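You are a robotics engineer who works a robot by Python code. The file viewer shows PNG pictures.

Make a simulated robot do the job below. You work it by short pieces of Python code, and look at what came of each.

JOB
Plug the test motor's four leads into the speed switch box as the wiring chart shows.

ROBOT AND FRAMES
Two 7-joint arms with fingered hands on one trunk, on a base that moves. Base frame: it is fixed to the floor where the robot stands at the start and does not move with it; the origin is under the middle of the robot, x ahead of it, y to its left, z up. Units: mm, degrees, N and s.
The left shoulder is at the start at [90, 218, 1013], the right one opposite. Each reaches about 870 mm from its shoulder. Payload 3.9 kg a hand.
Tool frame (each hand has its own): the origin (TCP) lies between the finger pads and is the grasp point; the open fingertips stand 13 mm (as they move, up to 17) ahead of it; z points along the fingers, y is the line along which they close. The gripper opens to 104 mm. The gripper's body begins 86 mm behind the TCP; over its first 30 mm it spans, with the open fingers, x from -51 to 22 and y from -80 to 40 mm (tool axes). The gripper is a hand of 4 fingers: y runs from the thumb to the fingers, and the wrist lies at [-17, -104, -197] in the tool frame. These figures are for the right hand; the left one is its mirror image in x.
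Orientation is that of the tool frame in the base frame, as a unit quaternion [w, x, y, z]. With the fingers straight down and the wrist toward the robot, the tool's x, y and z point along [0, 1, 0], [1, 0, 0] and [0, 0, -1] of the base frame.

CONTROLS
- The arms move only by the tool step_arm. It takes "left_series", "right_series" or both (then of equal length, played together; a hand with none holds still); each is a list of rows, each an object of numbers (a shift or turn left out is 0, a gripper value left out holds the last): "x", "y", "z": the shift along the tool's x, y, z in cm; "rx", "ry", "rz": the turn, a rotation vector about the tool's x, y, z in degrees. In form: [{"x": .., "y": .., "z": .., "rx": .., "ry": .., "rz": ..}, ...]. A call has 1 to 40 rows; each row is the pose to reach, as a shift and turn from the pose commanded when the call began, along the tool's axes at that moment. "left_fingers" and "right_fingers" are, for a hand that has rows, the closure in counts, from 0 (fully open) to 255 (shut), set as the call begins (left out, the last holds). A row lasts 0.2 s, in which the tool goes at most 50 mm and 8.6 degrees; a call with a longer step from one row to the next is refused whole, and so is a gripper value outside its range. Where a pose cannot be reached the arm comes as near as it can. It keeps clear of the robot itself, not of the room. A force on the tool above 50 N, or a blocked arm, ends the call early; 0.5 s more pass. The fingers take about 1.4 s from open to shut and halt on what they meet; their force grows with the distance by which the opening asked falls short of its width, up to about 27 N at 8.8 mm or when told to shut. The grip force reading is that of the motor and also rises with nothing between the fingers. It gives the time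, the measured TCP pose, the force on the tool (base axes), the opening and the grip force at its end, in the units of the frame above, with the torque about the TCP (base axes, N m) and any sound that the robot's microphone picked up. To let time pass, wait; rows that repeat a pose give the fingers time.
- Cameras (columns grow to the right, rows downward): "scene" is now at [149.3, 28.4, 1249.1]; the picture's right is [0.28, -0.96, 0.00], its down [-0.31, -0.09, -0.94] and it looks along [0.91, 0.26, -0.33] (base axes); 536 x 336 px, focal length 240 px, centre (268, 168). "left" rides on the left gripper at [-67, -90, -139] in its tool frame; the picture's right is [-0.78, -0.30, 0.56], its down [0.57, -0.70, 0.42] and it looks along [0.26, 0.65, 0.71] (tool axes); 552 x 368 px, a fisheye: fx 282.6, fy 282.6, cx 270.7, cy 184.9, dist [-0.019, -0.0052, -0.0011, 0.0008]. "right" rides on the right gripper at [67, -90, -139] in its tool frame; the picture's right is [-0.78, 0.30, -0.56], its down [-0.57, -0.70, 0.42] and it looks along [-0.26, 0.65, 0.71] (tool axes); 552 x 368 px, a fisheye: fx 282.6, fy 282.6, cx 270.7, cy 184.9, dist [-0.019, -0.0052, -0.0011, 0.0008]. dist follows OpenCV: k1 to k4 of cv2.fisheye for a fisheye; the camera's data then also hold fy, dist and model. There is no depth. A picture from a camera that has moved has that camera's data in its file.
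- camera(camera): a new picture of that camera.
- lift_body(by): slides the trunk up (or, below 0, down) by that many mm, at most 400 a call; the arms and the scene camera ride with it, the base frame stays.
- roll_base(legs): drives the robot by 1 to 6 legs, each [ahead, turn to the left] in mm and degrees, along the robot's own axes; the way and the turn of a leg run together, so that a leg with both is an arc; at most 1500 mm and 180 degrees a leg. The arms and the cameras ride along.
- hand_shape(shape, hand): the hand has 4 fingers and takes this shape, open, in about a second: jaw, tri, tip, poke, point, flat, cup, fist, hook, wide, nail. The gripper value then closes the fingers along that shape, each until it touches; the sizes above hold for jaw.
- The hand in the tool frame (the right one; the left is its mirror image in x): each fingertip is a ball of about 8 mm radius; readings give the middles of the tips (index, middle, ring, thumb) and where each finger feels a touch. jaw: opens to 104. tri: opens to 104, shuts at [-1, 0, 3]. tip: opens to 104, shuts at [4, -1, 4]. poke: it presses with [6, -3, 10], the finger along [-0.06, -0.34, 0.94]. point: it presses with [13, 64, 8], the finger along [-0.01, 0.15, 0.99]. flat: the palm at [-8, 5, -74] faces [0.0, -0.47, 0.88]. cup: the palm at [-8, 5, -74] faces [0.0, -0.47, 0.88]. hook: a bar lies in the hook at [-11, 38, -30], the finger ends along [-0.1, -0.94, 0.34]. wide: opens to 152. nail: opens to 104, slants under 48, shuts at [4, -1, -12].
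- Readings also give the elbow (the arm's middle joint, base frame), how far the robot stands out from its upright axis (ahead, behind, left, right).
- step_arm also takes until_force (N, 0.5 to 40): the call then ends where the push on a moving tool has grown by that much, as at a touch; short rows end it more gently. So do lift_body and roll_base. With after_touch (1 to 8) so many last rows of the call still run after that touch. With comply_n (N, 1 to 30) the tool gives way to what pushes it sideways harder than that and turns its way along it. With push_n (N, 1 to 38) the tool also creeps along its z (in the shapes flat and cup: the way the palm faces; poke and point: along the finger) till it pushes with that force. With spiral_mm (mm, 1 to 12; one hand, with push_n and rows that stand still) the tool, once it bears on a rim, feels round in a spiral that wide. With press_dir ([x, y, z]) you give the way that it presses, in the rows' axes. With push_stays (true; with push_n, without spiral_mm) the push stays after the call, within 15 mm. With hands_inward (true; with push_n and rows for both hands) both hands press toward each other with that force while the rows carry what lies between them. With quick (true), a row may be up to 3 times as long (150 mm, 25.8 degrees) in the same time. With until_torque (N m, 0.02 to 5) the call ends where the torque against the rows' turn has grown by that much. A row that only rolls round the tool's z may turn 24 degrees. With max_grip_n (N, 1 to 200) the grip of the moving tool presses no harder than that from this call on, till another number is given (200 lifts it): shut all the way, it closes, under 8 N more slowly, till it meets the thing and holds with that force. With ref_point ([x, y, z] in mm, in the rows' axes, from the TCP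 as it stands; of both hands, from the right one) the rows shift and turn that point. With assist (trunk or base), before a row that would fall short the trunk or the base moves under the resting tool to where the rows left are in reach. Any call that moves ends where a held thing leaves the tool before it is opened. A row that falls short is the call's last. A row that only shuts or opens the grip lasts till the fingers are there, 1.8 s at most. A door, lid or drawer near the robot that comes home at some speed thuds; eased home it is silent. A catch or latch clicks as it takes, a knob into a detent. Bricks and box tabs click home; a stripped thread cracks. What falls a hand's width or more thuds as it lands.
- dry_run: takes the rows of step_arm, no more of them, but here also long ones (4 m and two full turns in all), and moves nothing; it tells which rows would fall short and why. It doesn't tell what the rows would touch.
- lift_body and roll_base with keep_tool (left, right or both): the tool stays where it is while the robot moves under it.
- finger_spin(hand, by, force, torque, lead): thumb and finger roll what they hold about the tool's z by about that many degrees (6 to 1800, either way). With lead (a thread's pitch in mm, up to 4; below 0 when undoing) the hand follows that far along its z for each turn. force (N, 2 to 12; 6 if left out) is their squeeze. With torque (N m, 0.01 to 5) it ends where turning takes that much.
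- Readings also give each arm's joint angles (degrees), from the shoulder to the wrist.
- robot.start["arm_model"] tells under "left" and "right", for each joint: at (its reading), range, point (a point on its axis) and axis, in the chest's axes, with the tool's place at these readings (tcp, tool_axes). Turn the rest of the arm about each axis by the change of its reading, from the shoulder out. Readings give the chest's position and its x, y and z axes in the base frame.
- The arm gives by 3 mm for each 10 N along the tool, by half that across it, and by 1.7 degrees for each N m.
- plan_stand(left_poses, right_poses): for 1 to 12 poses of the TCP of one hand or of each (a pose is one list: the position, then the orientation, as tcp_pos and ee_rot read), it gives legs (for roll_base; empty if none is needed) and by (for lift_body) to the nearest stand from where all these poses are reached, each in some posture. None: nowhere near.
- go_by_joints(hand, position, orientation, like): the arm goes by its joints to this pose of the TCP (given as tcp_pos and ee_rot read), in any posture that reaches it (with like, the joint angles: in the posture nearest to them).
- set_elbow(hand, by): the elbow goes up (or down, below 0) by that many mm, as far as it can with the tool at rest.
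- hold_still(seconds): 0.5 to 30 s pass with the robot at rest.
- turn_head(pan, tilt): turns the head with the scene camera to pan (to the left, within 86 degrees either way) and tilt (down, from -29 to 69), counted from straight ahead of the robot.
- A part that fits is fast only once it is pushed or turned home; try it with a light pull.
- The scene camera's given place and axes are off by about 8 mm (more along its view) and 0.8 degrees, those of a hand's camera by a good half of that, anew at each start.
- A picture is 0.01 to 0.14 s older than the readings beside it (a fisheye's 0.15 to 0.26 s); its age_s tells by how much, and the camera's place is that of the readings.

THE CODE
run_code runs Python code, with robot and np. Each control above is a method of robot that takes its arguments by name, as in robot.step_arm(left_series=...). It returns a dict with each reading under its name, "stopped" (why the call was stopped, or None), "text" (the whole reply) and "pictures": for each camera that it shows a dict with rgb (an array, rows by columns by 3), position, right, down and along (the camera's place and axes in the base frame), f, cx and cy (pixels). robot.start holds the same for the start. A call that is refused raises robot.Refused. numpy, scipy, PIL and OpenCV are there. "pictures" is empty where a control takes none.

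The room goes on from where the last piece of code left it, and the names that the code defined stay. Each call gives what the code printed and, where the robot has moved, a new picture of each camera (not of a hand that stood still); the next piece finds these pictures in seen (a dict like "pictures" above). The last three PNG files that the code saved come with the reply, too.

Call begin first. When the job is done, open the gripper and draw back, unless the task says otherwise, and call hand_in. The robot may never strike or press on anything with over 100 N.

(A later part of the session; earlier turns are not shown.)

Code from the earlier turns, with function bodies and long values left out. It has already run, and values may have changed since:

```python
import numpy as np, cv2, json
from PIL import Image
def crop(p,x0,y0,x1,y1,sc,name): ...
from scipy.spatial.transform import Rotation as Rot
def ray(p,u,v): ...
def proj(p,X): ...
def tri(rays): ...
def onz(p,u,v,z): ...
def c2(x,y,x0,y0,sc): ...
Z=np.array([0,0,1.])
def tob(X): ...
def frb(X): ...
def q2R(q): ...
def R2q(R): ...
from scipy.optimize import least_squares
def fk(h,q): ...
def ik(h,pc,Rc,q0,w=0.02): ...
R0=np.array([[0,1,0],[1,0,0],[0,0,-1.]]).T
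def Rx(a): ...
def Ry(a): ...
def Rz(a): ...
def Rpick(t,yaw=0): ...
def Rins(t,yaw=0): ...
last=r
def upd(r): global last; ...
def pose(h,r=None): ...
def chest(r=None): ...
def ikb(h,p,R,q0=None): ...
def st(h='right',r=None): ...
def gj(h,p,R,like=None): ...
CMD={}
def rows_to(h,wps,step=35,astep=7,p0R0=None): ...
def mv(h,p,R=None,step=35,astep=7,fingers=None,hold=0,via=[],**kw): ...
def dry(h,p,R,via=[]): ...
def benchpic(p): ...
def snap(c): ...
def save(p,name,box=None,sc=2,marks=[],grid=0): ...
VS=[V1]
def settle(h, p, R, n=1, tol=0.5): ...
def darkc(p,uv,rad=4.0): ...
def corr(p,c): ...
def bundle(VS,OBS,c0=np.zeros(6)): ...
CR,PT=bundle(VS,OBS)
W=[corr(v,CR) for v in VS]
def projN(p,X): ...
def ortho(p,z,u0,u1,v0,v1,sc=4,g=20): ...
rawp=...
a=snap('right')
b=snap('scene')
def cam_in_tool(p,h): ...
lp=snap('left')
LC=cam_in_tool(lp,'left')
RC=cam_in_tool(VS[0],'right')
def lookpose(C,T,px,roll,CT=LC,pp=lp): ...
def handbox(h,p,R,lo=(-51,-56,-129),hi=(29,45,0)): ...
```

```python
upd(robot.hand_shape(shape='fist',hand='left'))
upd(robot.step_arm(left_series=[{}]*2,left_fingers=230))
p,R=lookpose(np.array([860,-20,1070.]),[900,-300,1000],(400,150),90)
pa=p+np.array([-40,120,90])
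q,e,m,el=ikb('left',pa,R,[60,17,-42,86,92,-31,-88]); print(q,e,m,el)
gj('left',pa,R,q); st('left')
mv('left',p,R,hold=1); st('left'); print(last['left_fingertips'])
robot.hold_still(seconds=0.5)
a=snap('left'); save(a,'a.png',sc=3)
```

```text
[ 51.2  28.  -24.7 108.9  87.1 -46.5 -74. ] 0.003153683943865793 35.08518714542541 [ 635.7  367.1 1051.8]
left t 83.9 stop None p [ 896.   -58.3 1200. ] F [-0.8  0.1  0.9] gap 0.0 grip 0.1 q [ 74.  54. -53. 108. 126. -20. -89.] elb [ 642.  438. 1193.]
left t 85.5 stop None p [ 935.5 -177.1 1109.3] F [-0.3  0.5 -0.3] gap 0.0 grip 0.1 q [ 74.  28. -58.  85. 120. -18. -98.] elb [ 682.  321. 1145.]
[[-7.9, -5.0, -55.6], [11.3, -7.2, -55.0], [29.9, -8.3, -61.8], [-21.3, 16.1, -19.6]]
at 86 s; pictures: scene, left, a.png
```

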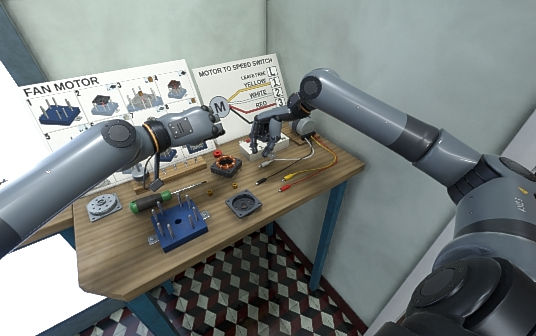

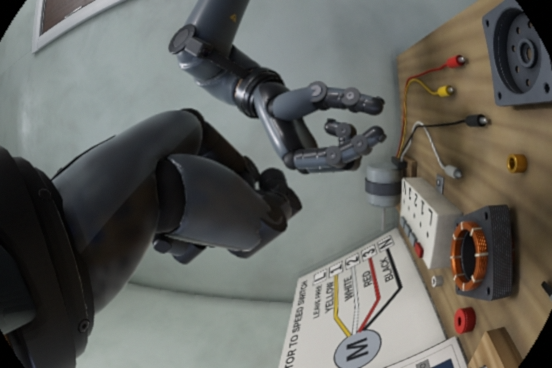

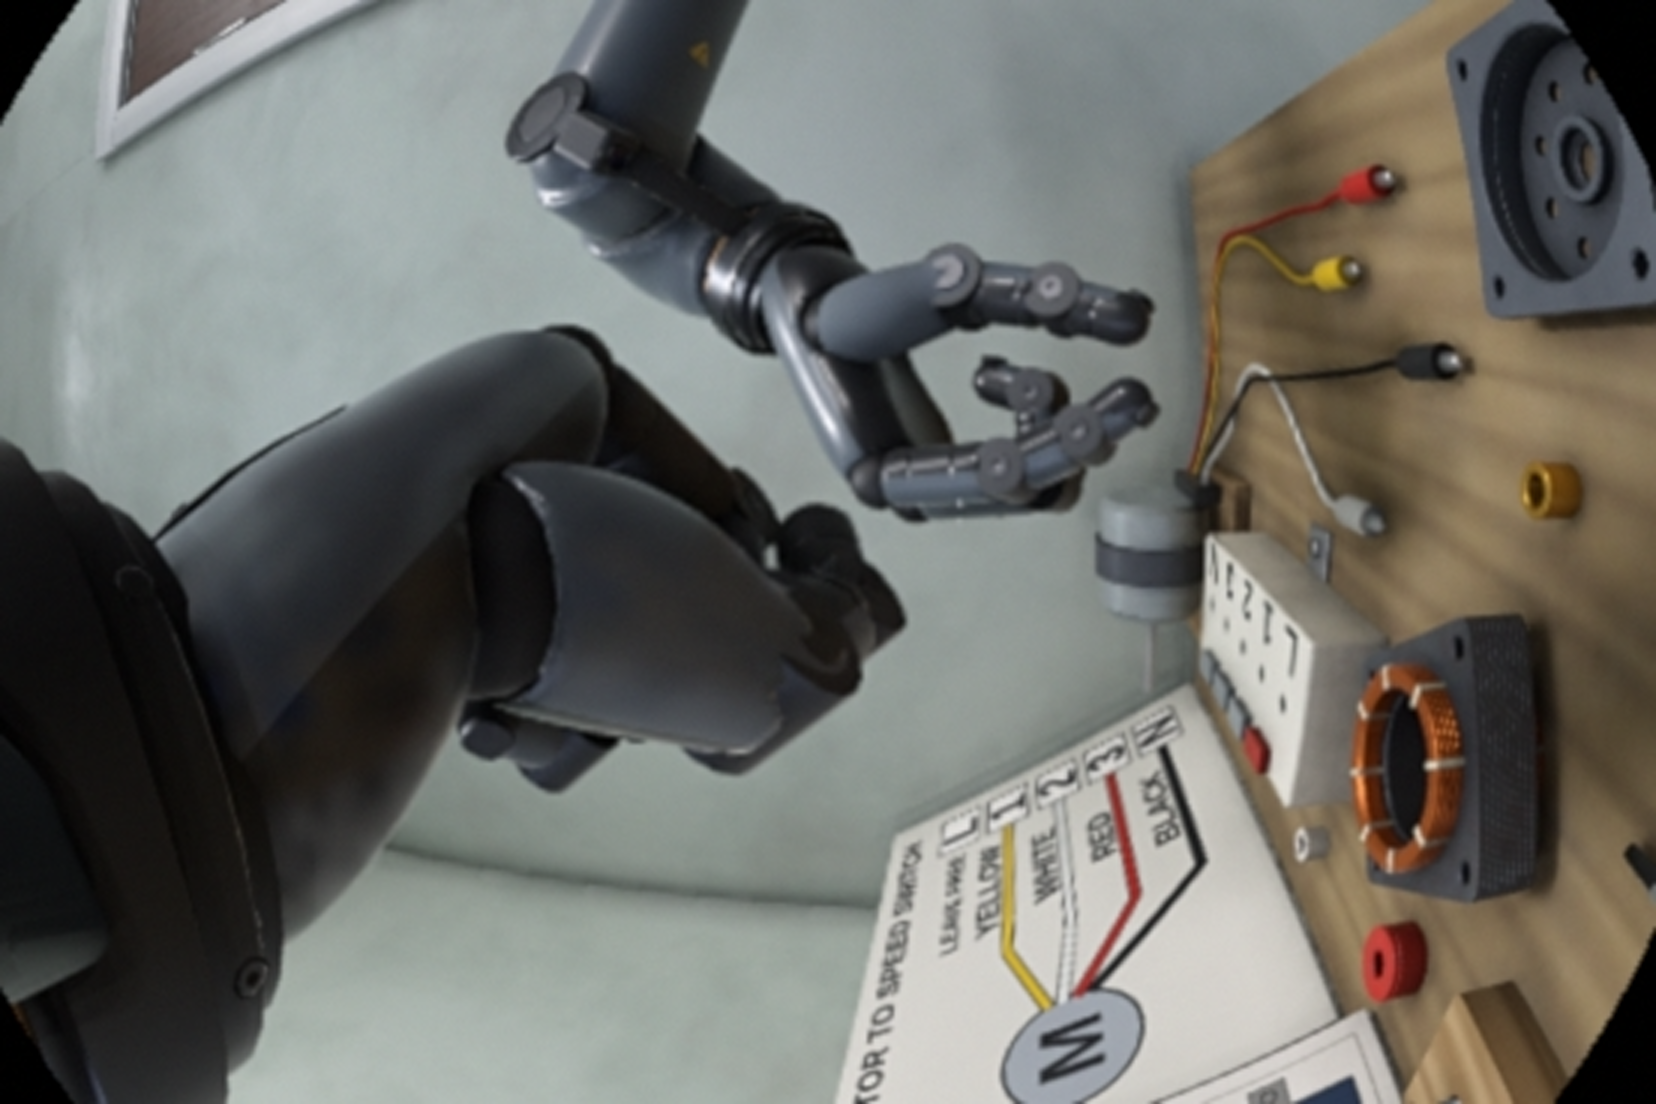

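```python
def vview(p,T,half=40,n=800,up=Z,marks=[],gain=1.0,gamma=1.0):
    # upright pinhole view centred on T, +-half mm at T's distance
    T=np.array(T,float); d=T-p['position']; L=np.linalg.norm(d); d/=L
    rgt=np.cross(d,up); rgt/=np.linalg.norm(rgt); dn=np.cross(d,rgt); f=n/2*L/half
    vp=dict(position=p['position'],right=rgt,down=dn,along=d,f=f,cx=n/2,cy=n/2)
    yy,xx=np.mgrid[:n,:n]; X=p['position']+L*(d+((xx-n/2)/f)[...,None]*rgt+((yy-n/2)/f)[...,None]*dn)
    uv=projN(p,X).astype(np.float32); a=cv2.remap(p['rgb'],uv[...,0],uv[...,1],cv2.INTER_CUBIC)
    a=(255*np.clip(a/255*gain,0,1)**gamma).astype(np.uint8); vp['rgb']=a.copy()
    for m in marks:
        c=proj(vp,m); cv2.drawMarker(a,(int(round(c[0])),int(round(c[1]))),(0,255,0),cv2.MARKER_CROSS,9,1)
    vp['img']=a; return vp
def show(name,*vps): Image.fromarray(np.hstack([v['img'] for v in vps])).save(name)
def tips(h='right'):
    p,R=pose(h); t=np.array(last[h+'_fingertips']); return p+t@R.T
LV=[a]
lraw=dict(L=(1282,705),s1=(1262,673),s2=(1243,647),s3=(1227,624),N=(1213,604),rb=(1379,963),a=(1466,873),d=(1460,645))
LO=[(0,k,darkc(a,((x+.5)/3-.5,(y+.5)/3-.5),3.0)) for k,(x,y) in lraw.items()]
for _,k,uv in LO: print(k,uv,proj(a,PT[k])-uv)
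v=vview(a,pose('right')[0]+[0,0,20],80,1000,marks=list(tips()),gamma=0.7); show('a.png',v)
```

```text
L [427.2 234.3] [0.7 5.1]
s1 [420.1 224.1] [1.  4.8]
s2 [413.8 215.3] [1.2 4.6]
s3 [408.4 207.8] [1.3 4.2]
N [398.9 200.3] [6.3 4.9]
rb [459.1 320.6] [-0.2  6.5]
a [488.2 290.4] [-0.4  8.3]
d [486.  215.6] [0.9 7.7]
at 86 s; pictures: a.png
```

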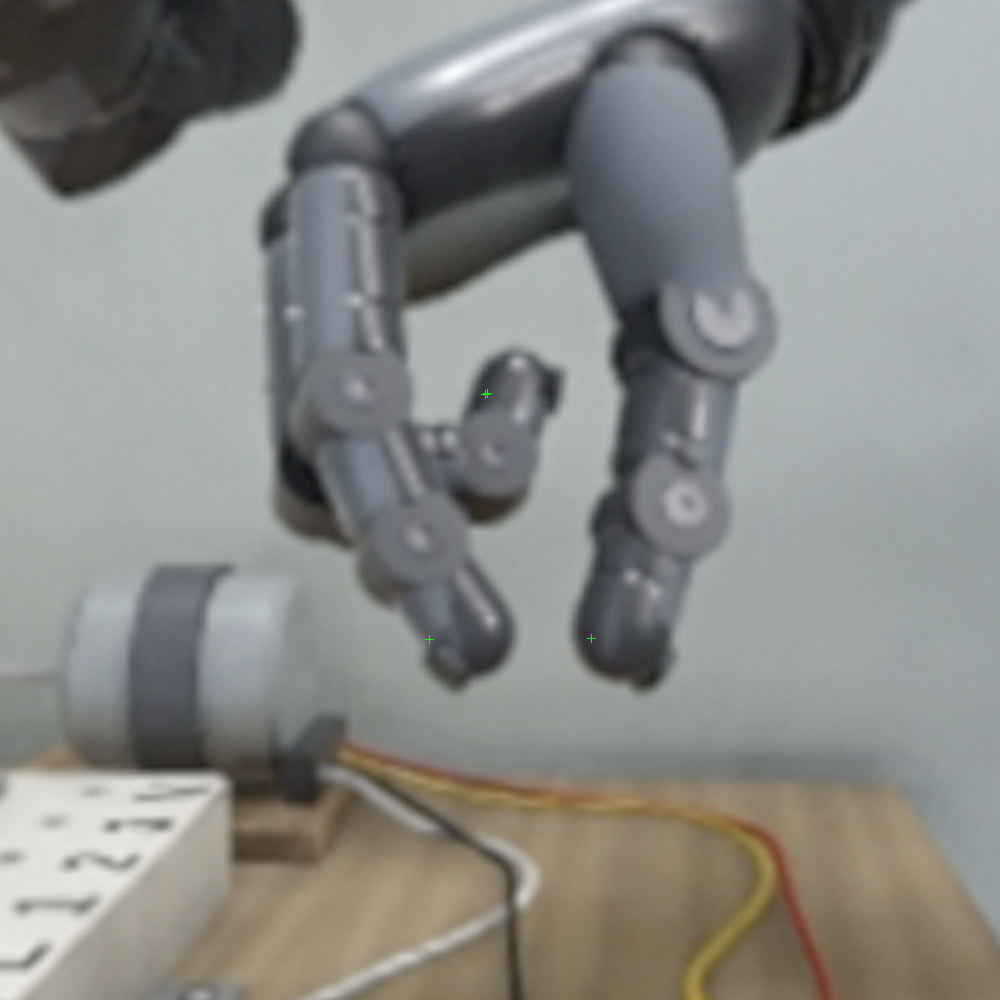

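```python
def pnp(views,obs,c0=np.zeros(6),sp=4,sa=0.5):
    def f(c): return np.r_[np.concatenate([(proj(corr(views[i],c),PT[k])-uv)/0.3 for i,k,uv in obs]),c[:3]/sp,c[3:]/sa]
    o=least_squares(f,c0,loss='soft_l1'); print('pnp',o.x.round(2).tolist(),'res',(o.fun[:-6]*.3).round(1)); return o.x
LO=[o for o in LO if o[1]!='N']
CL=pnp(LV,LO)
for C,T,px,roll in [([900,-90,1150],[990,-300,957],(440,184),75),([860,-60,1130],[990,-300,957],(430,130),120)]:
    p,R=lookpose(np.array(C,float),T,px,roll); q,e,m,el=ikb('left',p,R); hb=handbox('left',p,R)
    print(p,q.round(),round(e,1),round(m),el,hb.min(0),hb.max(0))
v=vview(corr(a,CL),pose('right')[0]+[0,0,20],80,1000,marks=list(tips()),gamma=0.7); show('a.png',v)
p,R=pose('right')
for uv in [(300,535),(490,522),(455,690),(645,690)]:
    o,d=ray(v,*uv)
    for x in ([-35,-11] if uv[1]<600 else [8,0]):
        t=(x-(o-p)@R[:,0])/(d@R[:,0]); print(uv,x,R.T@(o+t*d-p),(o+t*d)[2]-p[2])
```

```text
pnp [-3.0, 4.61, -1.52, -0.08, 0.56, 0.19] res [-0.1 -0.1  0.  -0.1  0.1  0.   0.  -0.   0.1  0.2 -0.  -0.1 -0.   0.1]
[1021.  -220.8 1124.5] [ 91.   5. -56.  46.  93. -33. -59.] 0.0 28 [ 675.   187.6 1199.2] [ 913.6 -264.9 1087. ] [1070.4 -115.7 1262.8]
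[ 948.6 -215.1 1152.3] [ 83.  21. -68.  84.  48. -23. -49.] 0.0 44 [ 688.   276.3 1171.7] [ 811.  -264.4 1120.2] [ 984.2 -103.  1238.3]
(300, 535) -35 [-35.   27.9 -28.1] 10.465163594200476
(300, 535) -11 [-11.   30.2 -19.8] 13.15169258624519
(490, 522) -35 [-35.   -7.9 -29.7] 12.03473438671108
(490, 522) -11 [-11.   -2.5 -21.3] 14.584199499131728
(455, 690) 8 [ 8.   9.8 12.4] -7.854188077520689
(455, 690) 0 [ 0.   8.3 10.5] -9.54795166575559
(645, 690) 8 [  8.  -20.3  13.9] -9.075556670275773
(645, 690) 0 [  0.  -22.8  12. ] -10.811466726188996
at 86 s; pictures: a.png
```

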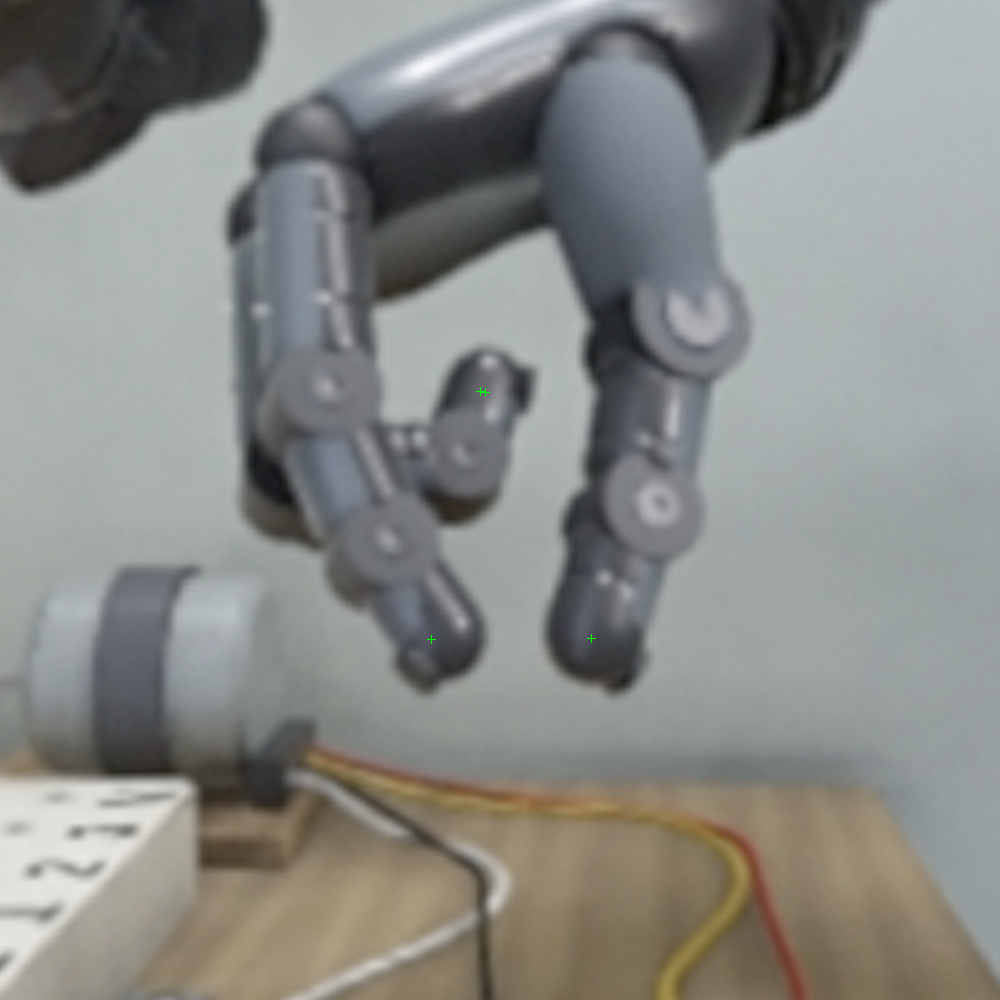

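```python
PC=np.array([4.0,-0.8,3.4])   # pinch centre in the tool frame
yp=np.array([8,27.5,1.4]);yp/=np.linalg.norm(yp); xp=np.array([1,0,0])-yp*yp[0]; xp/=np.linalg.norm(xp); zp=np.cross(xp,yp)
MP=np.stack([xp,yp,zp],1)
def Rp(t,yaw): return Rpick(t,yaw)@MP.T
def Ri(t,yaw): return Rins(t,yaw)@MP.T
T0=36
for nm,c,R in [('pick',[872,-270.7,931],Rp(T0,3)),('pickred',[810,-308,931],Rp(T0,0)),('pickyel',[840,-344,931],Rp(T0,2))]+[('insN%d'%y,[1004,-430,973],Ri(T0,y)) for y in (0,20,40,60,80)]+[('ins1_%d'%y,[1004,-340,973],Ri(T0,y)) for y in (20,40,60,80)]:
    p=np.array(c)-R@PC; q,e,m,el=ikb('right',p,R)
    print(nm,q.round(),round(e,1),round(m),'el',el.round(),'wrist',(p+R@np.array([-17,-104,-197])).round(),'cam',(p+R@RC[0]).round(),'j6',(chest()[0]+chest()[1]@fk('right',q)[2][5]).round())
def goc(c,R,**kw):
    p=np.array(c,float)-R@PC; r=mv('right',p,R,**kw); return p
R=Rp(T0,3); p=goc([872,-270.7,955],R,fingers=205,hold=1); settle('right',p,R,2); st(); print(p, tips()[[0,3]])
def both(T,half=40,marks=[],name='a.png',wait=0.5,gamma=0.7,n=800):
    global pr,pl,vr,vl
    if wait: upd(robot.hold_still(seconds=wait))
    pr=snap('right'); pl=snap('left')
    vr=vview(corr(pr,CR),T,half,n,marks=marks,gamma=gamma); vl=vview(corr(pl,CL),T,half,n,marks=marks,gamma=gamma); show(name,vr,vl)
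both([872,-270,940],45,marks=list(tips()[[0,3]])+[PT['kt'],PT['ke'],np.array([872,-270.7,928])])
```

```text
pick [  3.  74.  -8. 112.  79. -48.  48.] 0.0 32 el [ 415. -438. 1102.] wrist [ 763. -382. 1095.] cam [ 799. -284. 1094.] j6 [ 763. -381. 1095.]
pickred [-15.  62.  14. 120.  74. -58.  43.] 0.0 24 el [ 345. -420. 1054.] wrist [ 695. -413. 1095.] cam [ 736. -318. 1094.] j6 [ 695. -413. 1095.]
pickyel [ -8.  68.   9. 108.  84. -57.  34.] 0.0 36 el [ 377. -431. 1075.] wrist [ 729. -453. 1095.] cam [ 767. -356. 1094.] j6 [ 729. -453. 1095.]
insN0 [ 36.  50. -36.  79. -11. -72.  32.] 0.1 43 el [ 555. -354. 1047.] wrist [ 889. -266. 1078.] cam [ 930. -267.  983.] j6 [ 889. -266. 1078.]
insN20 [ 27.  64. -36.  89.  -5. -51.  30.] 0.0 55 el [ 504. -402. 1074.] wrist [ 840. -315. 1078.] cam [ 879. -302.  983.] j6 [ 840. -315. 1078.]
insN40 [ 20.  72. -33.  91.   0. -25.  26.] 0.0 53 el [ 467. -427. 1100.] wrist [ 811. -378. 1078.] cam [ 843. -353.  983.] j6 [ 810. -378. 1078.]
insN60 [ 22.  81. -36.  91.  50.  -3. -23.] 0.0 53 el [ 458. -438. 1139.] wrist [ 804. -447. 1078.] cam [ 826. -413.  983.] j6 [ 804. -447. 1078.]
insN80 [  23.   45.   17.   75.   88.  -61. -106.] 0.0 54 el [ 510. -363. 1017.] wrist [ 822. -514. 1078.] cam [ 831. -474.  983.] j6 [ 822. -515. 1078.]
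ins1_20 [ 29.  52. -34.  94. -11. -63.  25.] 0.0 50 el [ 526. -365. 1032.] wrist [ 840. -225. 1078.] cam [ 879. -212.  983.] j6 [ 840. -225. 1078.]
ins1_40 [ 22.  65. -34.  99.  -3. -39.  23.] 0.0 45 el [ 485. -409. 1070.] wrist [ 811. -288. 1078.] cam [ 843. -263.  983.] j6 [ 810. -288. 1078.]
ins1_60 [ 18.  71. -30.  98.  20. -15.  -1.] 0.0 46 el [ 462. -426. 1093.] wrist [ 804. -357. 1078.] cam [ 826. -323.  983.] j6 [ 804. -357. 1078.]
ins1_80 [ 17.  46.   6.  92.  83. -48. -91.] 0.1 52 el [ 482. -367. 1004.] wrist [ 822. -424. 1078.] cam [ 831. -384.  983.] j6 [ 822. -425. 1078.]
right t 88.4 stop None p [ 872.2 -276.8  955.3] F [-0.4 -0.2 -1. ] gap 19.1 grip 0.1 q [  4.  76.  -6. 113.  81. -50.  49.] elb [ 420. -444. 1114.]
[ 871.8 -276.   955.4] [[ 890.6 -272.   954.1]
 [ 853.3 -271.7  954.9]]
at 89 s; pictures: scene, right, a.png
```

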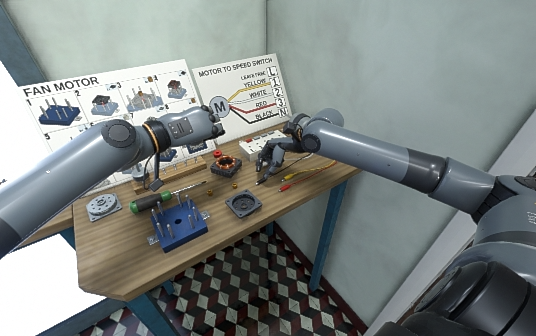

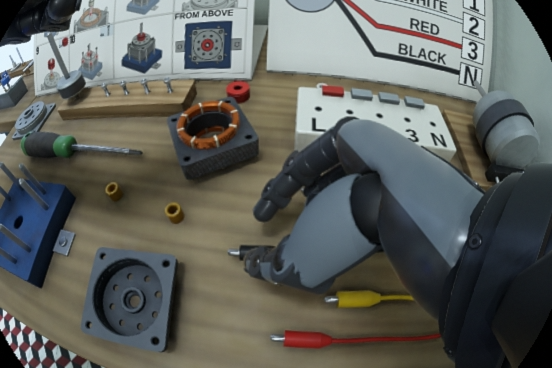

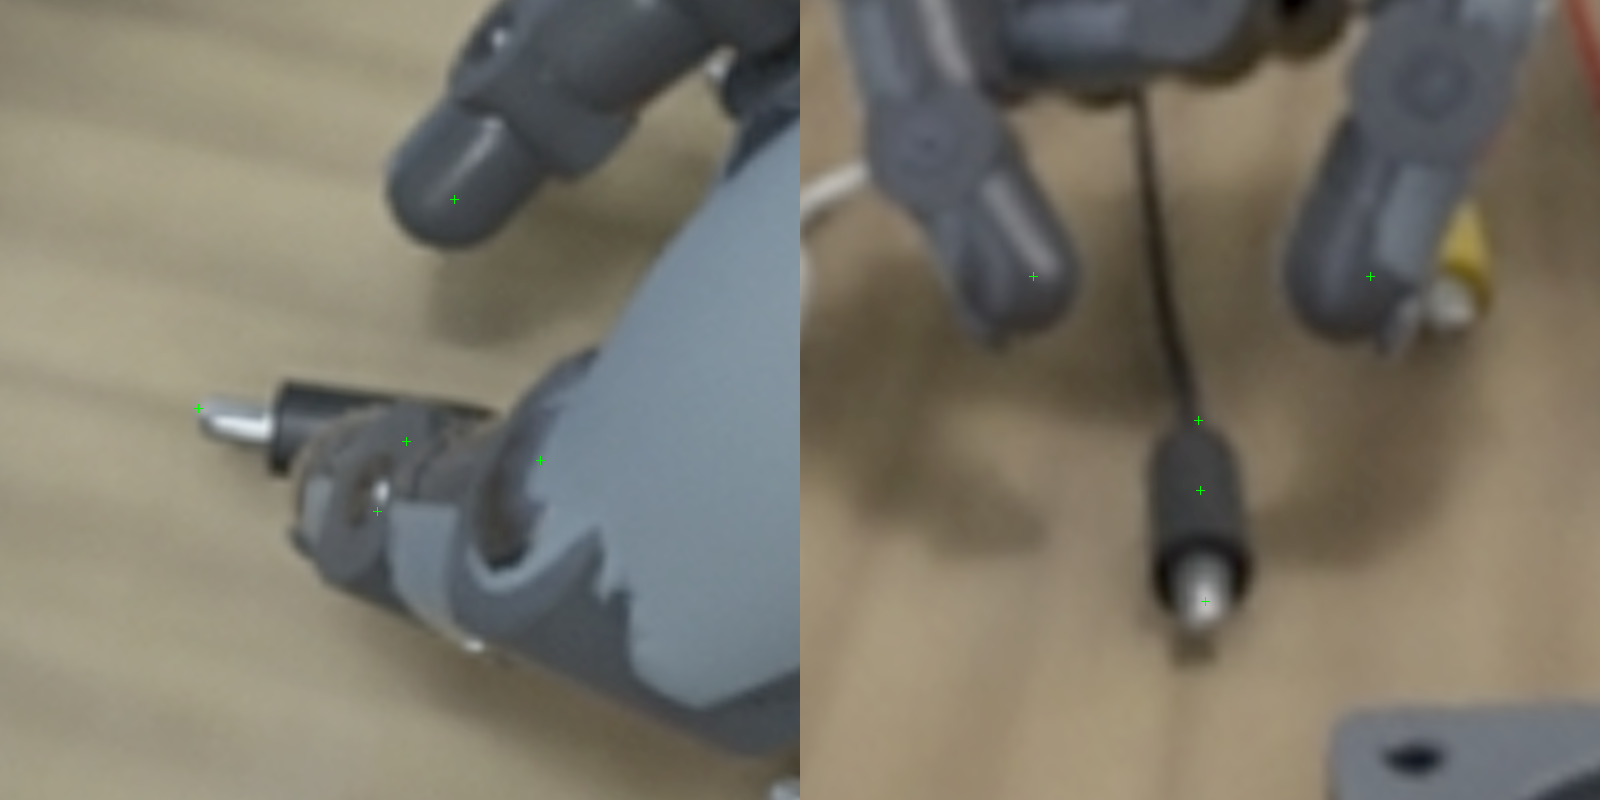

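```python
R=Rp(T0,3)
goc([871.8,-270.2,937],R,hold=1); st()
goc([871.8,-270.2,926],R,step=1.0,until_force=2.0); st(); print(last['text'])
print(tips()[[0,3]])
both([872,-270,930],35,marks=list(tips()[[0,3]]))
```

```text
right t 90.2 stop None p [ 872.4 -274.3  938.8] F [ 0.5 -0.4 -0.5] gap 19.1 grip 0.0 q [  4.  75.  -8. 113.  79. -49.  48.] elb [ 415. -441. 1108.]
STOPPED stopped in row 10 (right hand): the force on the tool changed by as much as was asked; the commanded pose now lies on the row's line, as far along as the tool got
right t 92.7 stop stopped in row 10 (right hand): the force on the tool changed by as much as was asked; the commanded pose now lies on the row's line, as far along as the tool got p [ 872.4 -275.8  931.3] F [-0.5  1.   1.1] gap 19.2 grip 0.1 q [  4.  74.  -9. 112.  78. -48.  48.] elb [ 416. -440. 1103.]
    right_touch [[3.3, 18.9, 12.7], None, None, [-6.3, -20.8, 12.8]]
time_s: 92.7
left_tcp_pos: [838.5, 449.8, 1110.5]
left_ee_rot: [0.166, 0.819, 0.131, 0.533]
left_ft_force: [-1.0, -0.4, 0.0]
left_wrist_torque: [-0.02, 0.0, 0.01]
left_finger_gap: 0.0
left_grip_force: 0.0
left_shape: fist
left_fingertips: [[-7.9, -5.0, -55.6], [11.3, -7.2, -55.0], [29.9, -8.3, -61.8], [-21.3, 16.1, -19.6]]
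left_joint angles: [74.1, 27.7, -58.5, 85.3, 119.7, -17.5, -98.0]
left_elbow: [327.9, 679.2, 1144.7]
right_tcp_pos: [851.5, 334.7, 931.3]
right_ee_rot: [-0.282, 0.511, 0.806, 0.102]
right_ft_force: [-1.0, 0.5, 1.1]
right_wrist_torque: [0.02, -0.03, 0.02]
right_finger_gap: 19.2
right_grip_force: 0.1
right_shape: tip
right_fingertips: [[7.4, 17.1, 3.9], [-11.5, -4.0, -46.1], [-29.2, -7.3, -54.1], [-0.6, -19.3, 3.0]]
right_touch: [[3.3, 18.9, 12.7], -, -, [-6.3, -20.8, 12.8]]
right_joint angles: [3.8, 74.4, -9.0, 111.9, 78.2, -48.1, 47.9]
right_elbow: [600.2, -80.0, 1103.2]
right joints allow a turn about the tool's z of: [170.0, -120.0]
trunk travel left (down, up): [-636.0, 304.0]
robot x, y, heading: [200.0, 240.5, 38.6]
stands out: [635.0, 243.0, 334.0, 573.0]
chest position: [200.4, 241.1, 1183.3]
chest axes: [[0.7799, 0.6259, -0.0001], [-0.6259, 0.7799, 0.0001], [0.0002, 0.0, 1.0]]
head pan, tilt: [-34.9, 39.9]
stopped in row 10 (right hand): the force on the tool changed by as much as was asked; the commanded pose now lies on the row's line, as far along as the tool got
[[ 890.8 -271.   930.1]
 [ 853.5 -270.7  930.9]]
at 93 s; pictures: scene, right, a.png
```

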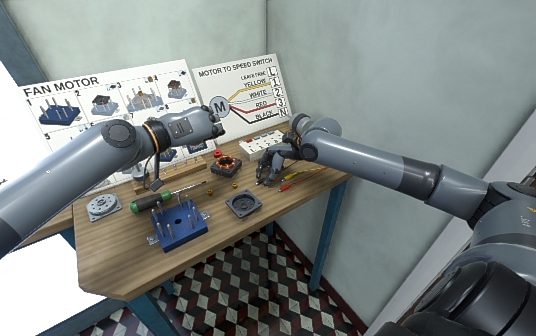

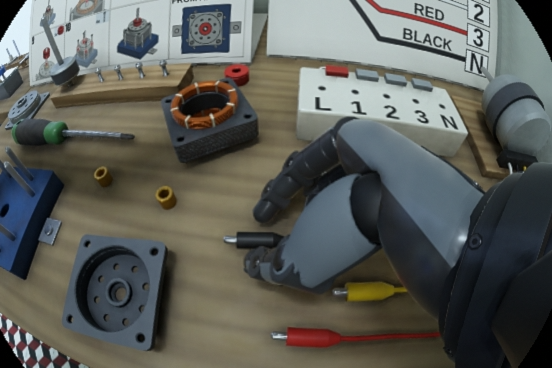

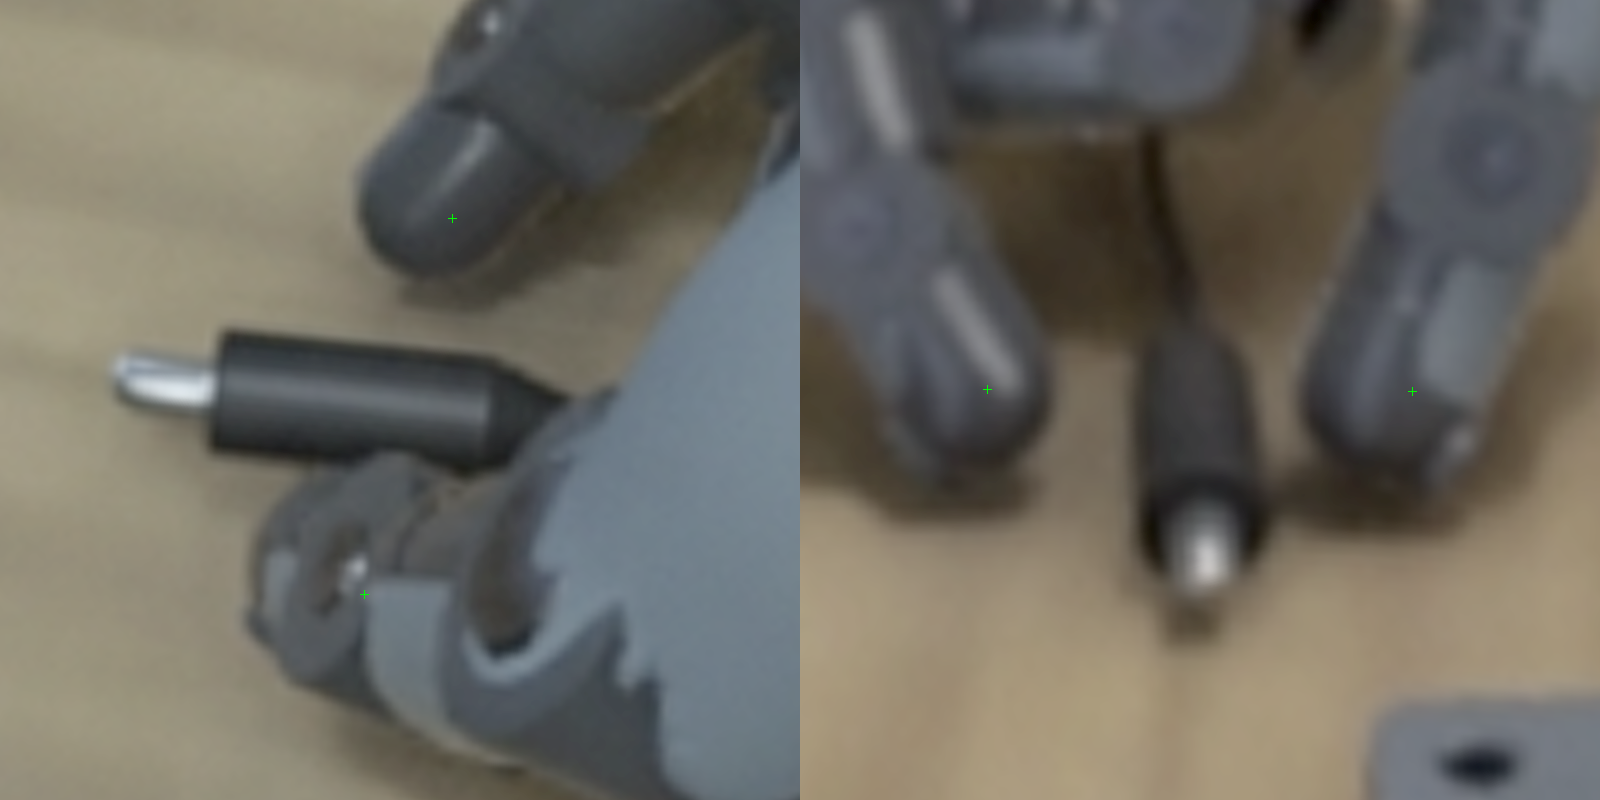

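```python
r=upd(robot.step_arm(right_series=[{}]*6,right_fingers=255,max_grip_n=10)); st(); print(last['right_fingertips'])
both([872,-270,930],30,marks=list(tips()[[0,3]]))
CMD.pop('right',None); p,R=pose('right')
mv('right',p+[0,-3,16],R,step=4,hold=2); st(); print(last['right_fingertips'])
both([872,-273,946],30,marks=list(tips()[[0,3]]),name='b.png')
```

```text
right t 95.0 stop None p [ 871.8 -274.3  932.3] F [-0.4  0.1  2.5] gap 4.8 grip 5.0 q [  4.  74.  -9. 112.  78. -48.  48.] elb [ 416. -440. 1103.]
    right_touch [[3.8, 4.1, 5.8], None, None, [0.4, -5.9, 5.7]]
[[7.2, 6.4, 3.5], [-11.2, -3.1, -52.6], [-30.2, -7.4, -60.0], [-0.2, -12.0, 3.3]]
STOPPED stopped in row 5 (right hand): the held thing left the tool; the commanded pose is now the measured one
right t 96.9 stop stopped in row 5 (right hand): the held thing left the tool; the commanded pose is now the measured one p [ 873.2 -278.7  941.3] F [ 0.5 -0.4  0.5] gap 0.0 grip 4.6 q [  4.  75.  -8. 112.  80. -49.  48.] elb [ 417. -443. 1108.]
[[6.9, 4.0, 4.0], [-11.3, -2.6, -47.3], [-29.4, -7.5, -54.7], [1.1, -7.1, 3.0]]
at 98 s; pictures: scene, right, a.png, b.png
```

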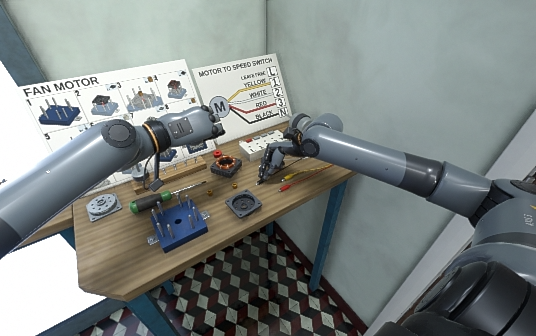

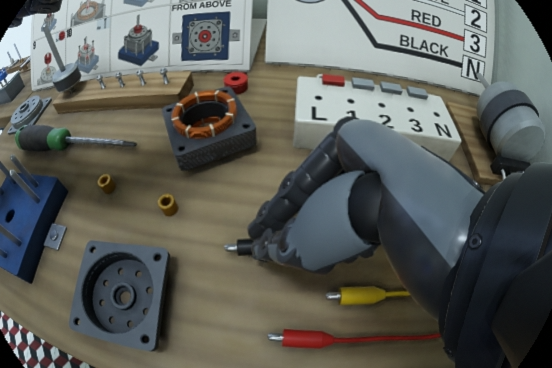

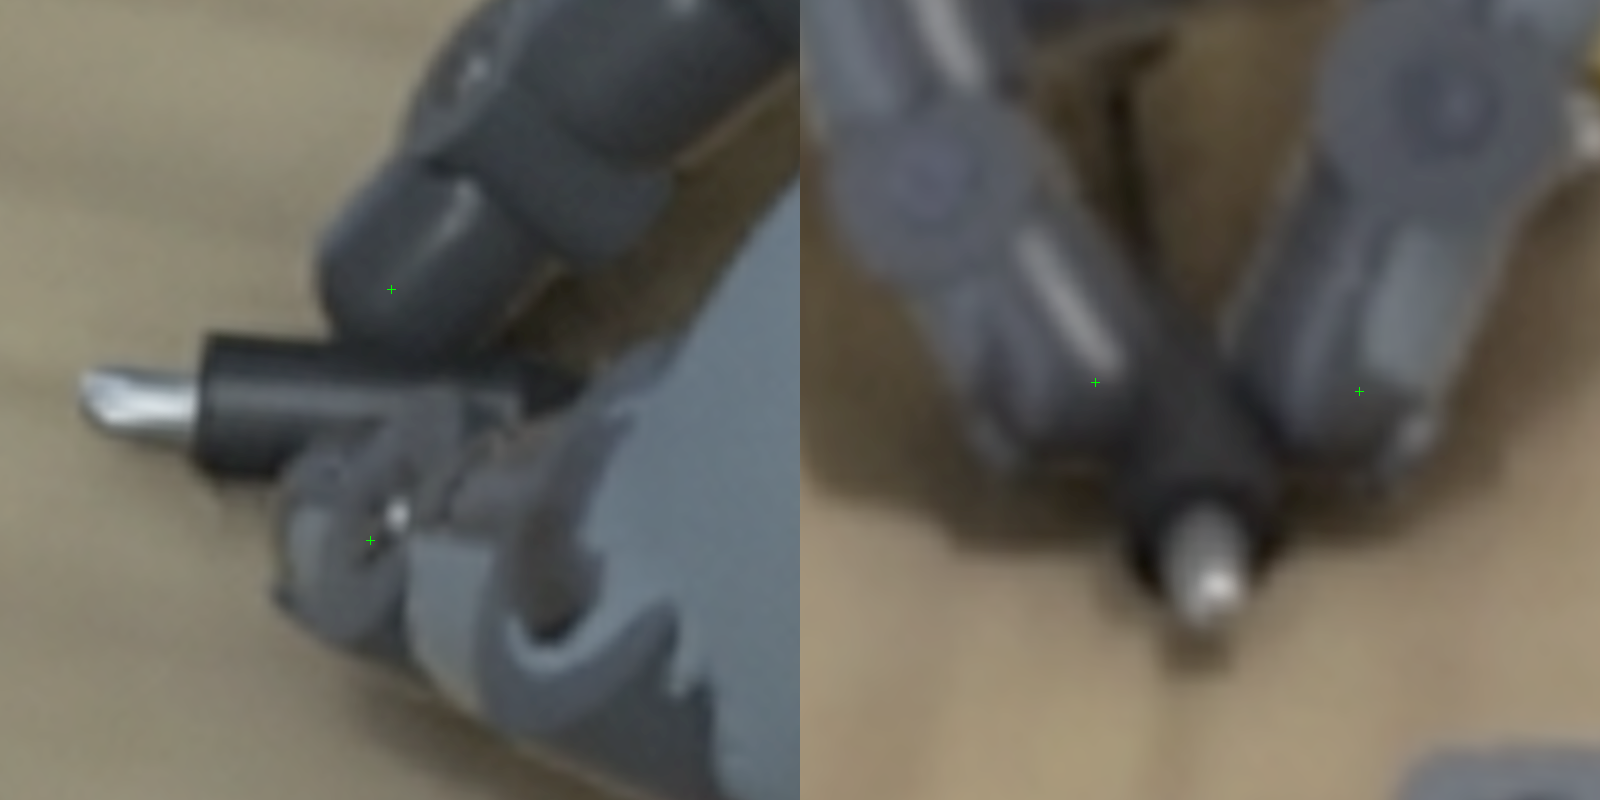

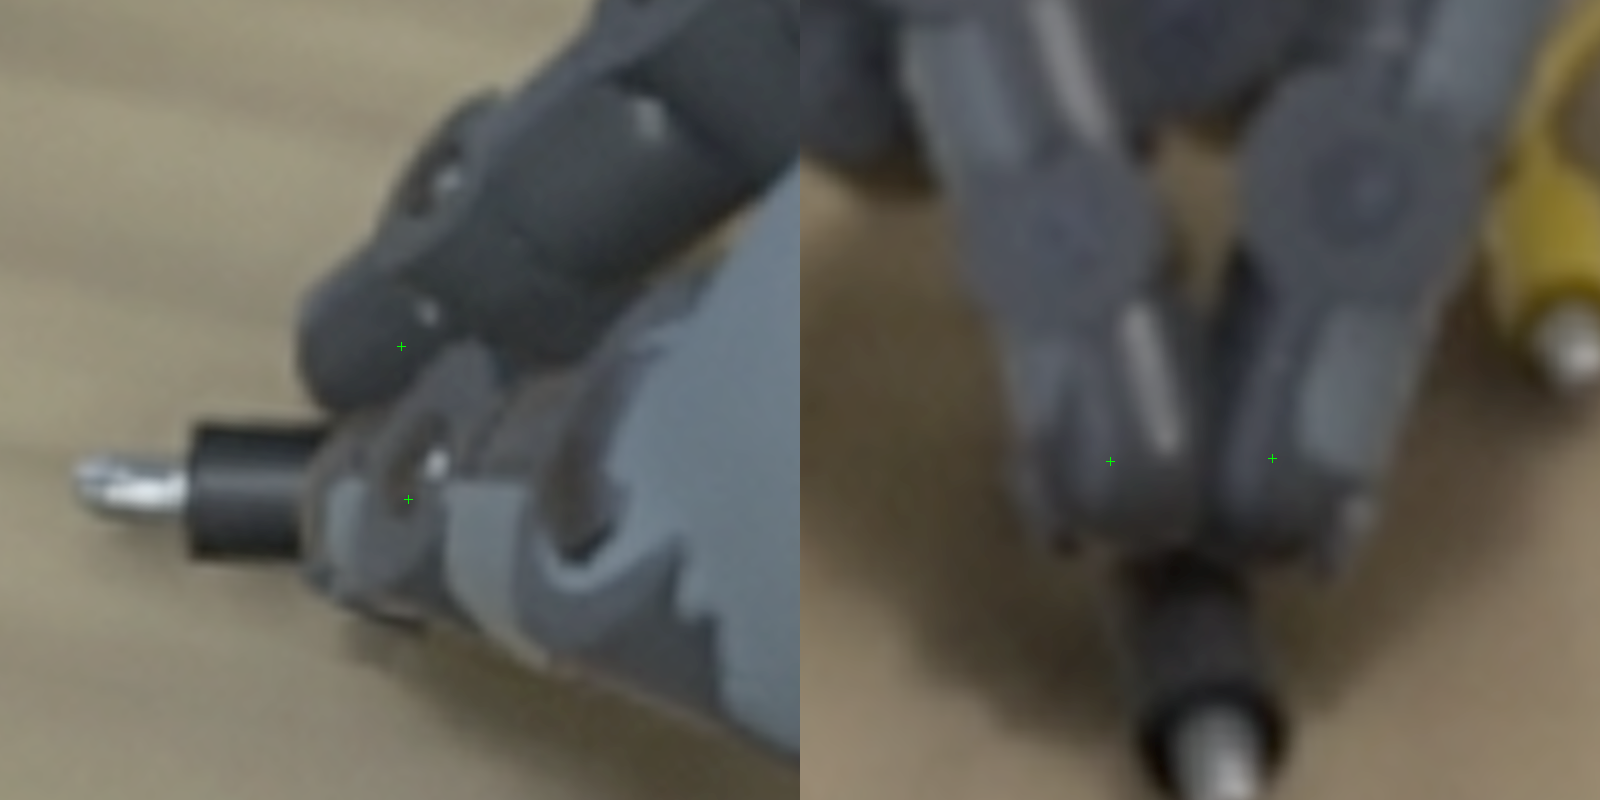

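```python
CMD.pop('right',None)
goc([872,-272,985],Rp(T0,3),fingers=200,hold=1); st()
both([872,-272,930],45,name='b.png',n=600)
upd(robot.hand_shape(shape='nail',hand='right'))
R=Rp(0,3); p=goc([872,-250,1040],R,hold=1); settle('right',p,R,2)
vs=[]
for c in [170,200,225]:
    r=upd(robot.step_arm(right_series=[{}]*4,right_fingers=c)); t=np.array(r['right_fingertips']); print(c,r['right_finger_gap'],t.tolist())
    robot.hold_still(seconds=0.5); pl=snap('left'); vs.append(vview(corr(pl,CL),[872,-250,1060],45,640,marks=list(tips()),gamma=0.7))
show('a.png',*vs)
```

```text
right t 99.6 stop None p [ 872.  -276.9  986.7] F [-0.5  0.2  0.3] gap 19.1 grip 0.0 q [  4.  78.  -3. 114.  84. -52.  49.] elb [ 415. -443. 1126.]
170 35.3 [[8.9, 24.0, -11.9], [-11.2, -3.7, -46.3], [-29.9, -7.0, -53.8], [0.1, -25.7, -12.9]]
200 22.9 [[8.7, 17.6, -11.9], [-11.1, -4.3, -44.8], [-29.9, -7.0, -53.8], [2.0, -20.4, -13.0]]
225 12.9 [[7.3, 12.8, -12.1], [-10.8, -4.6, -46.0], [-29.9, -7.0, -53.8], [1.2, -14.2, -13.9]]
at 112 s; pictures: scene, right, b.png, a.png
```

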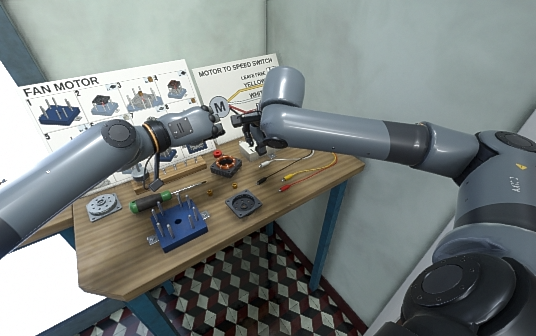

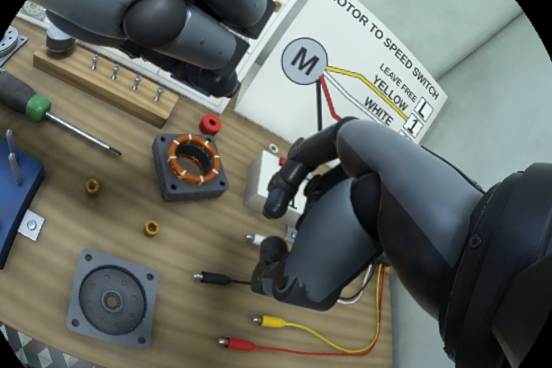

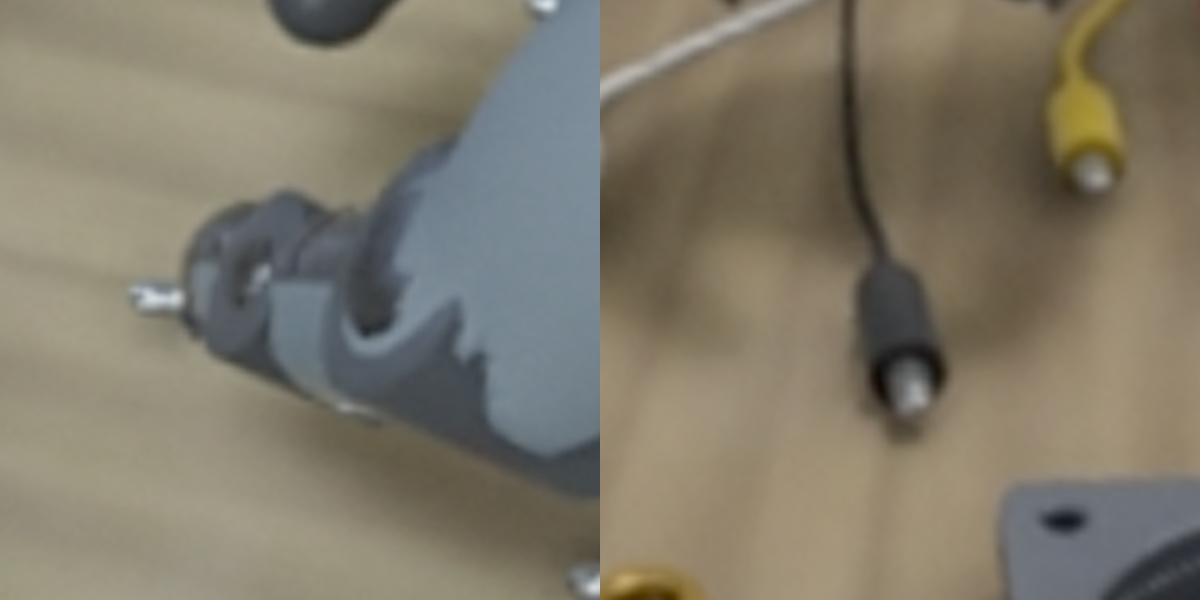

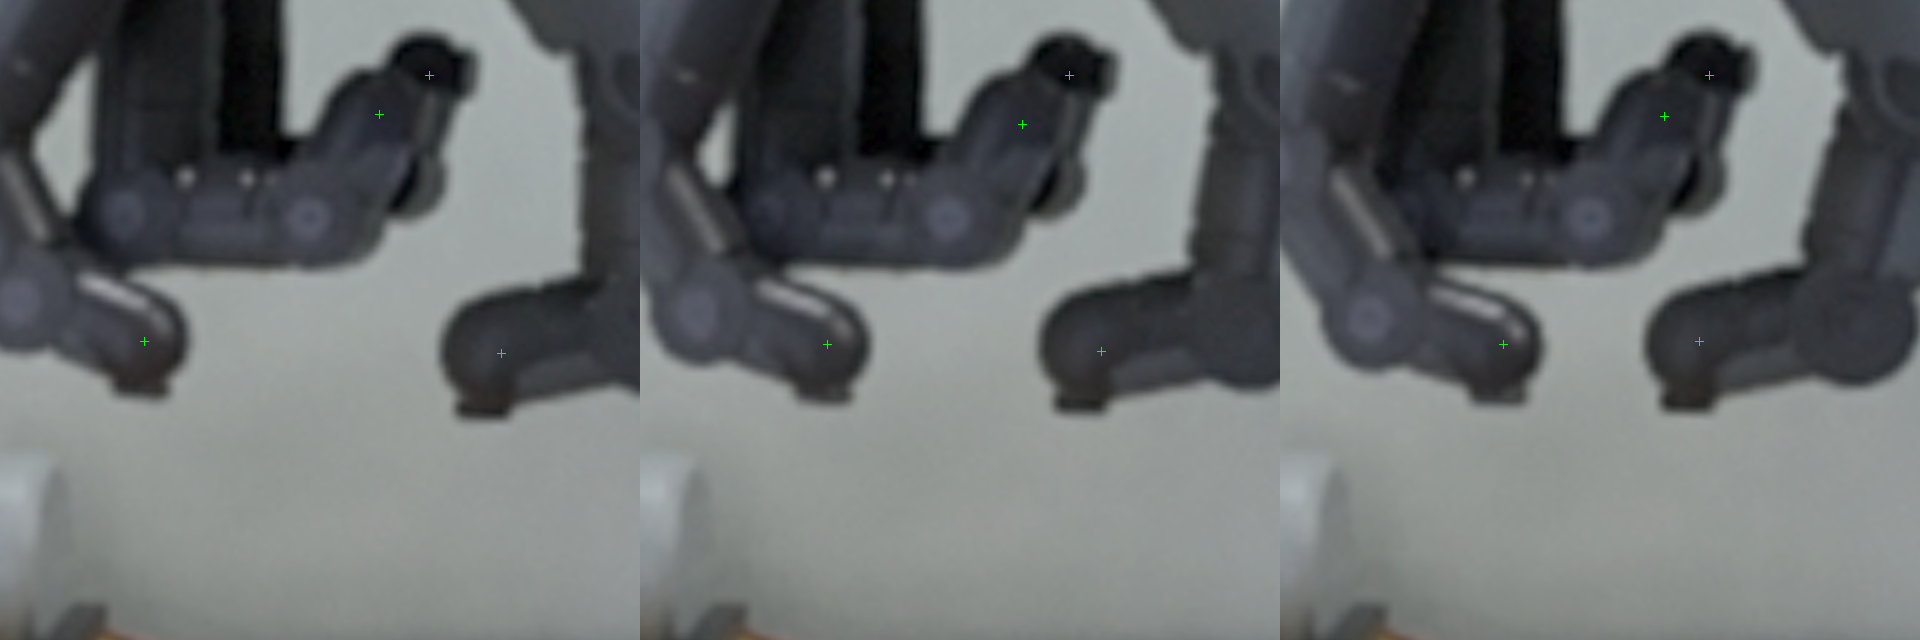

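```python
ZT=920.7; ZP=ZT+5.5
def topview(u0,u1,v0,v1,name='a.png',sc=8,z=ZP,g=10):
    global pr
    upd(robot.hold_still(seconds=0.5)); pr=snap('right'); Image.fromarray(ortho(corr(pr,CR),z,u0,u1,v0,v1,sc,g)).save(name)
R=R0.copy(); p=np.array([872,-320,990.]); mv('right',p,R,fingers=195,hold=1); settle('right',p,R,2); st()
topview(835,905,-320,-220)
```

```text
right t 114.2 stop None p [ 872.5 -320.4  989.8] F [-0.  -1.3 -0.6] gap 25.2 grip 0.0 q [ 15.  89. -18. 118.  65. -56.  40.] elb [ 436. -449. 1184.]
at 115 s; pictures: scene, right, a.png
```

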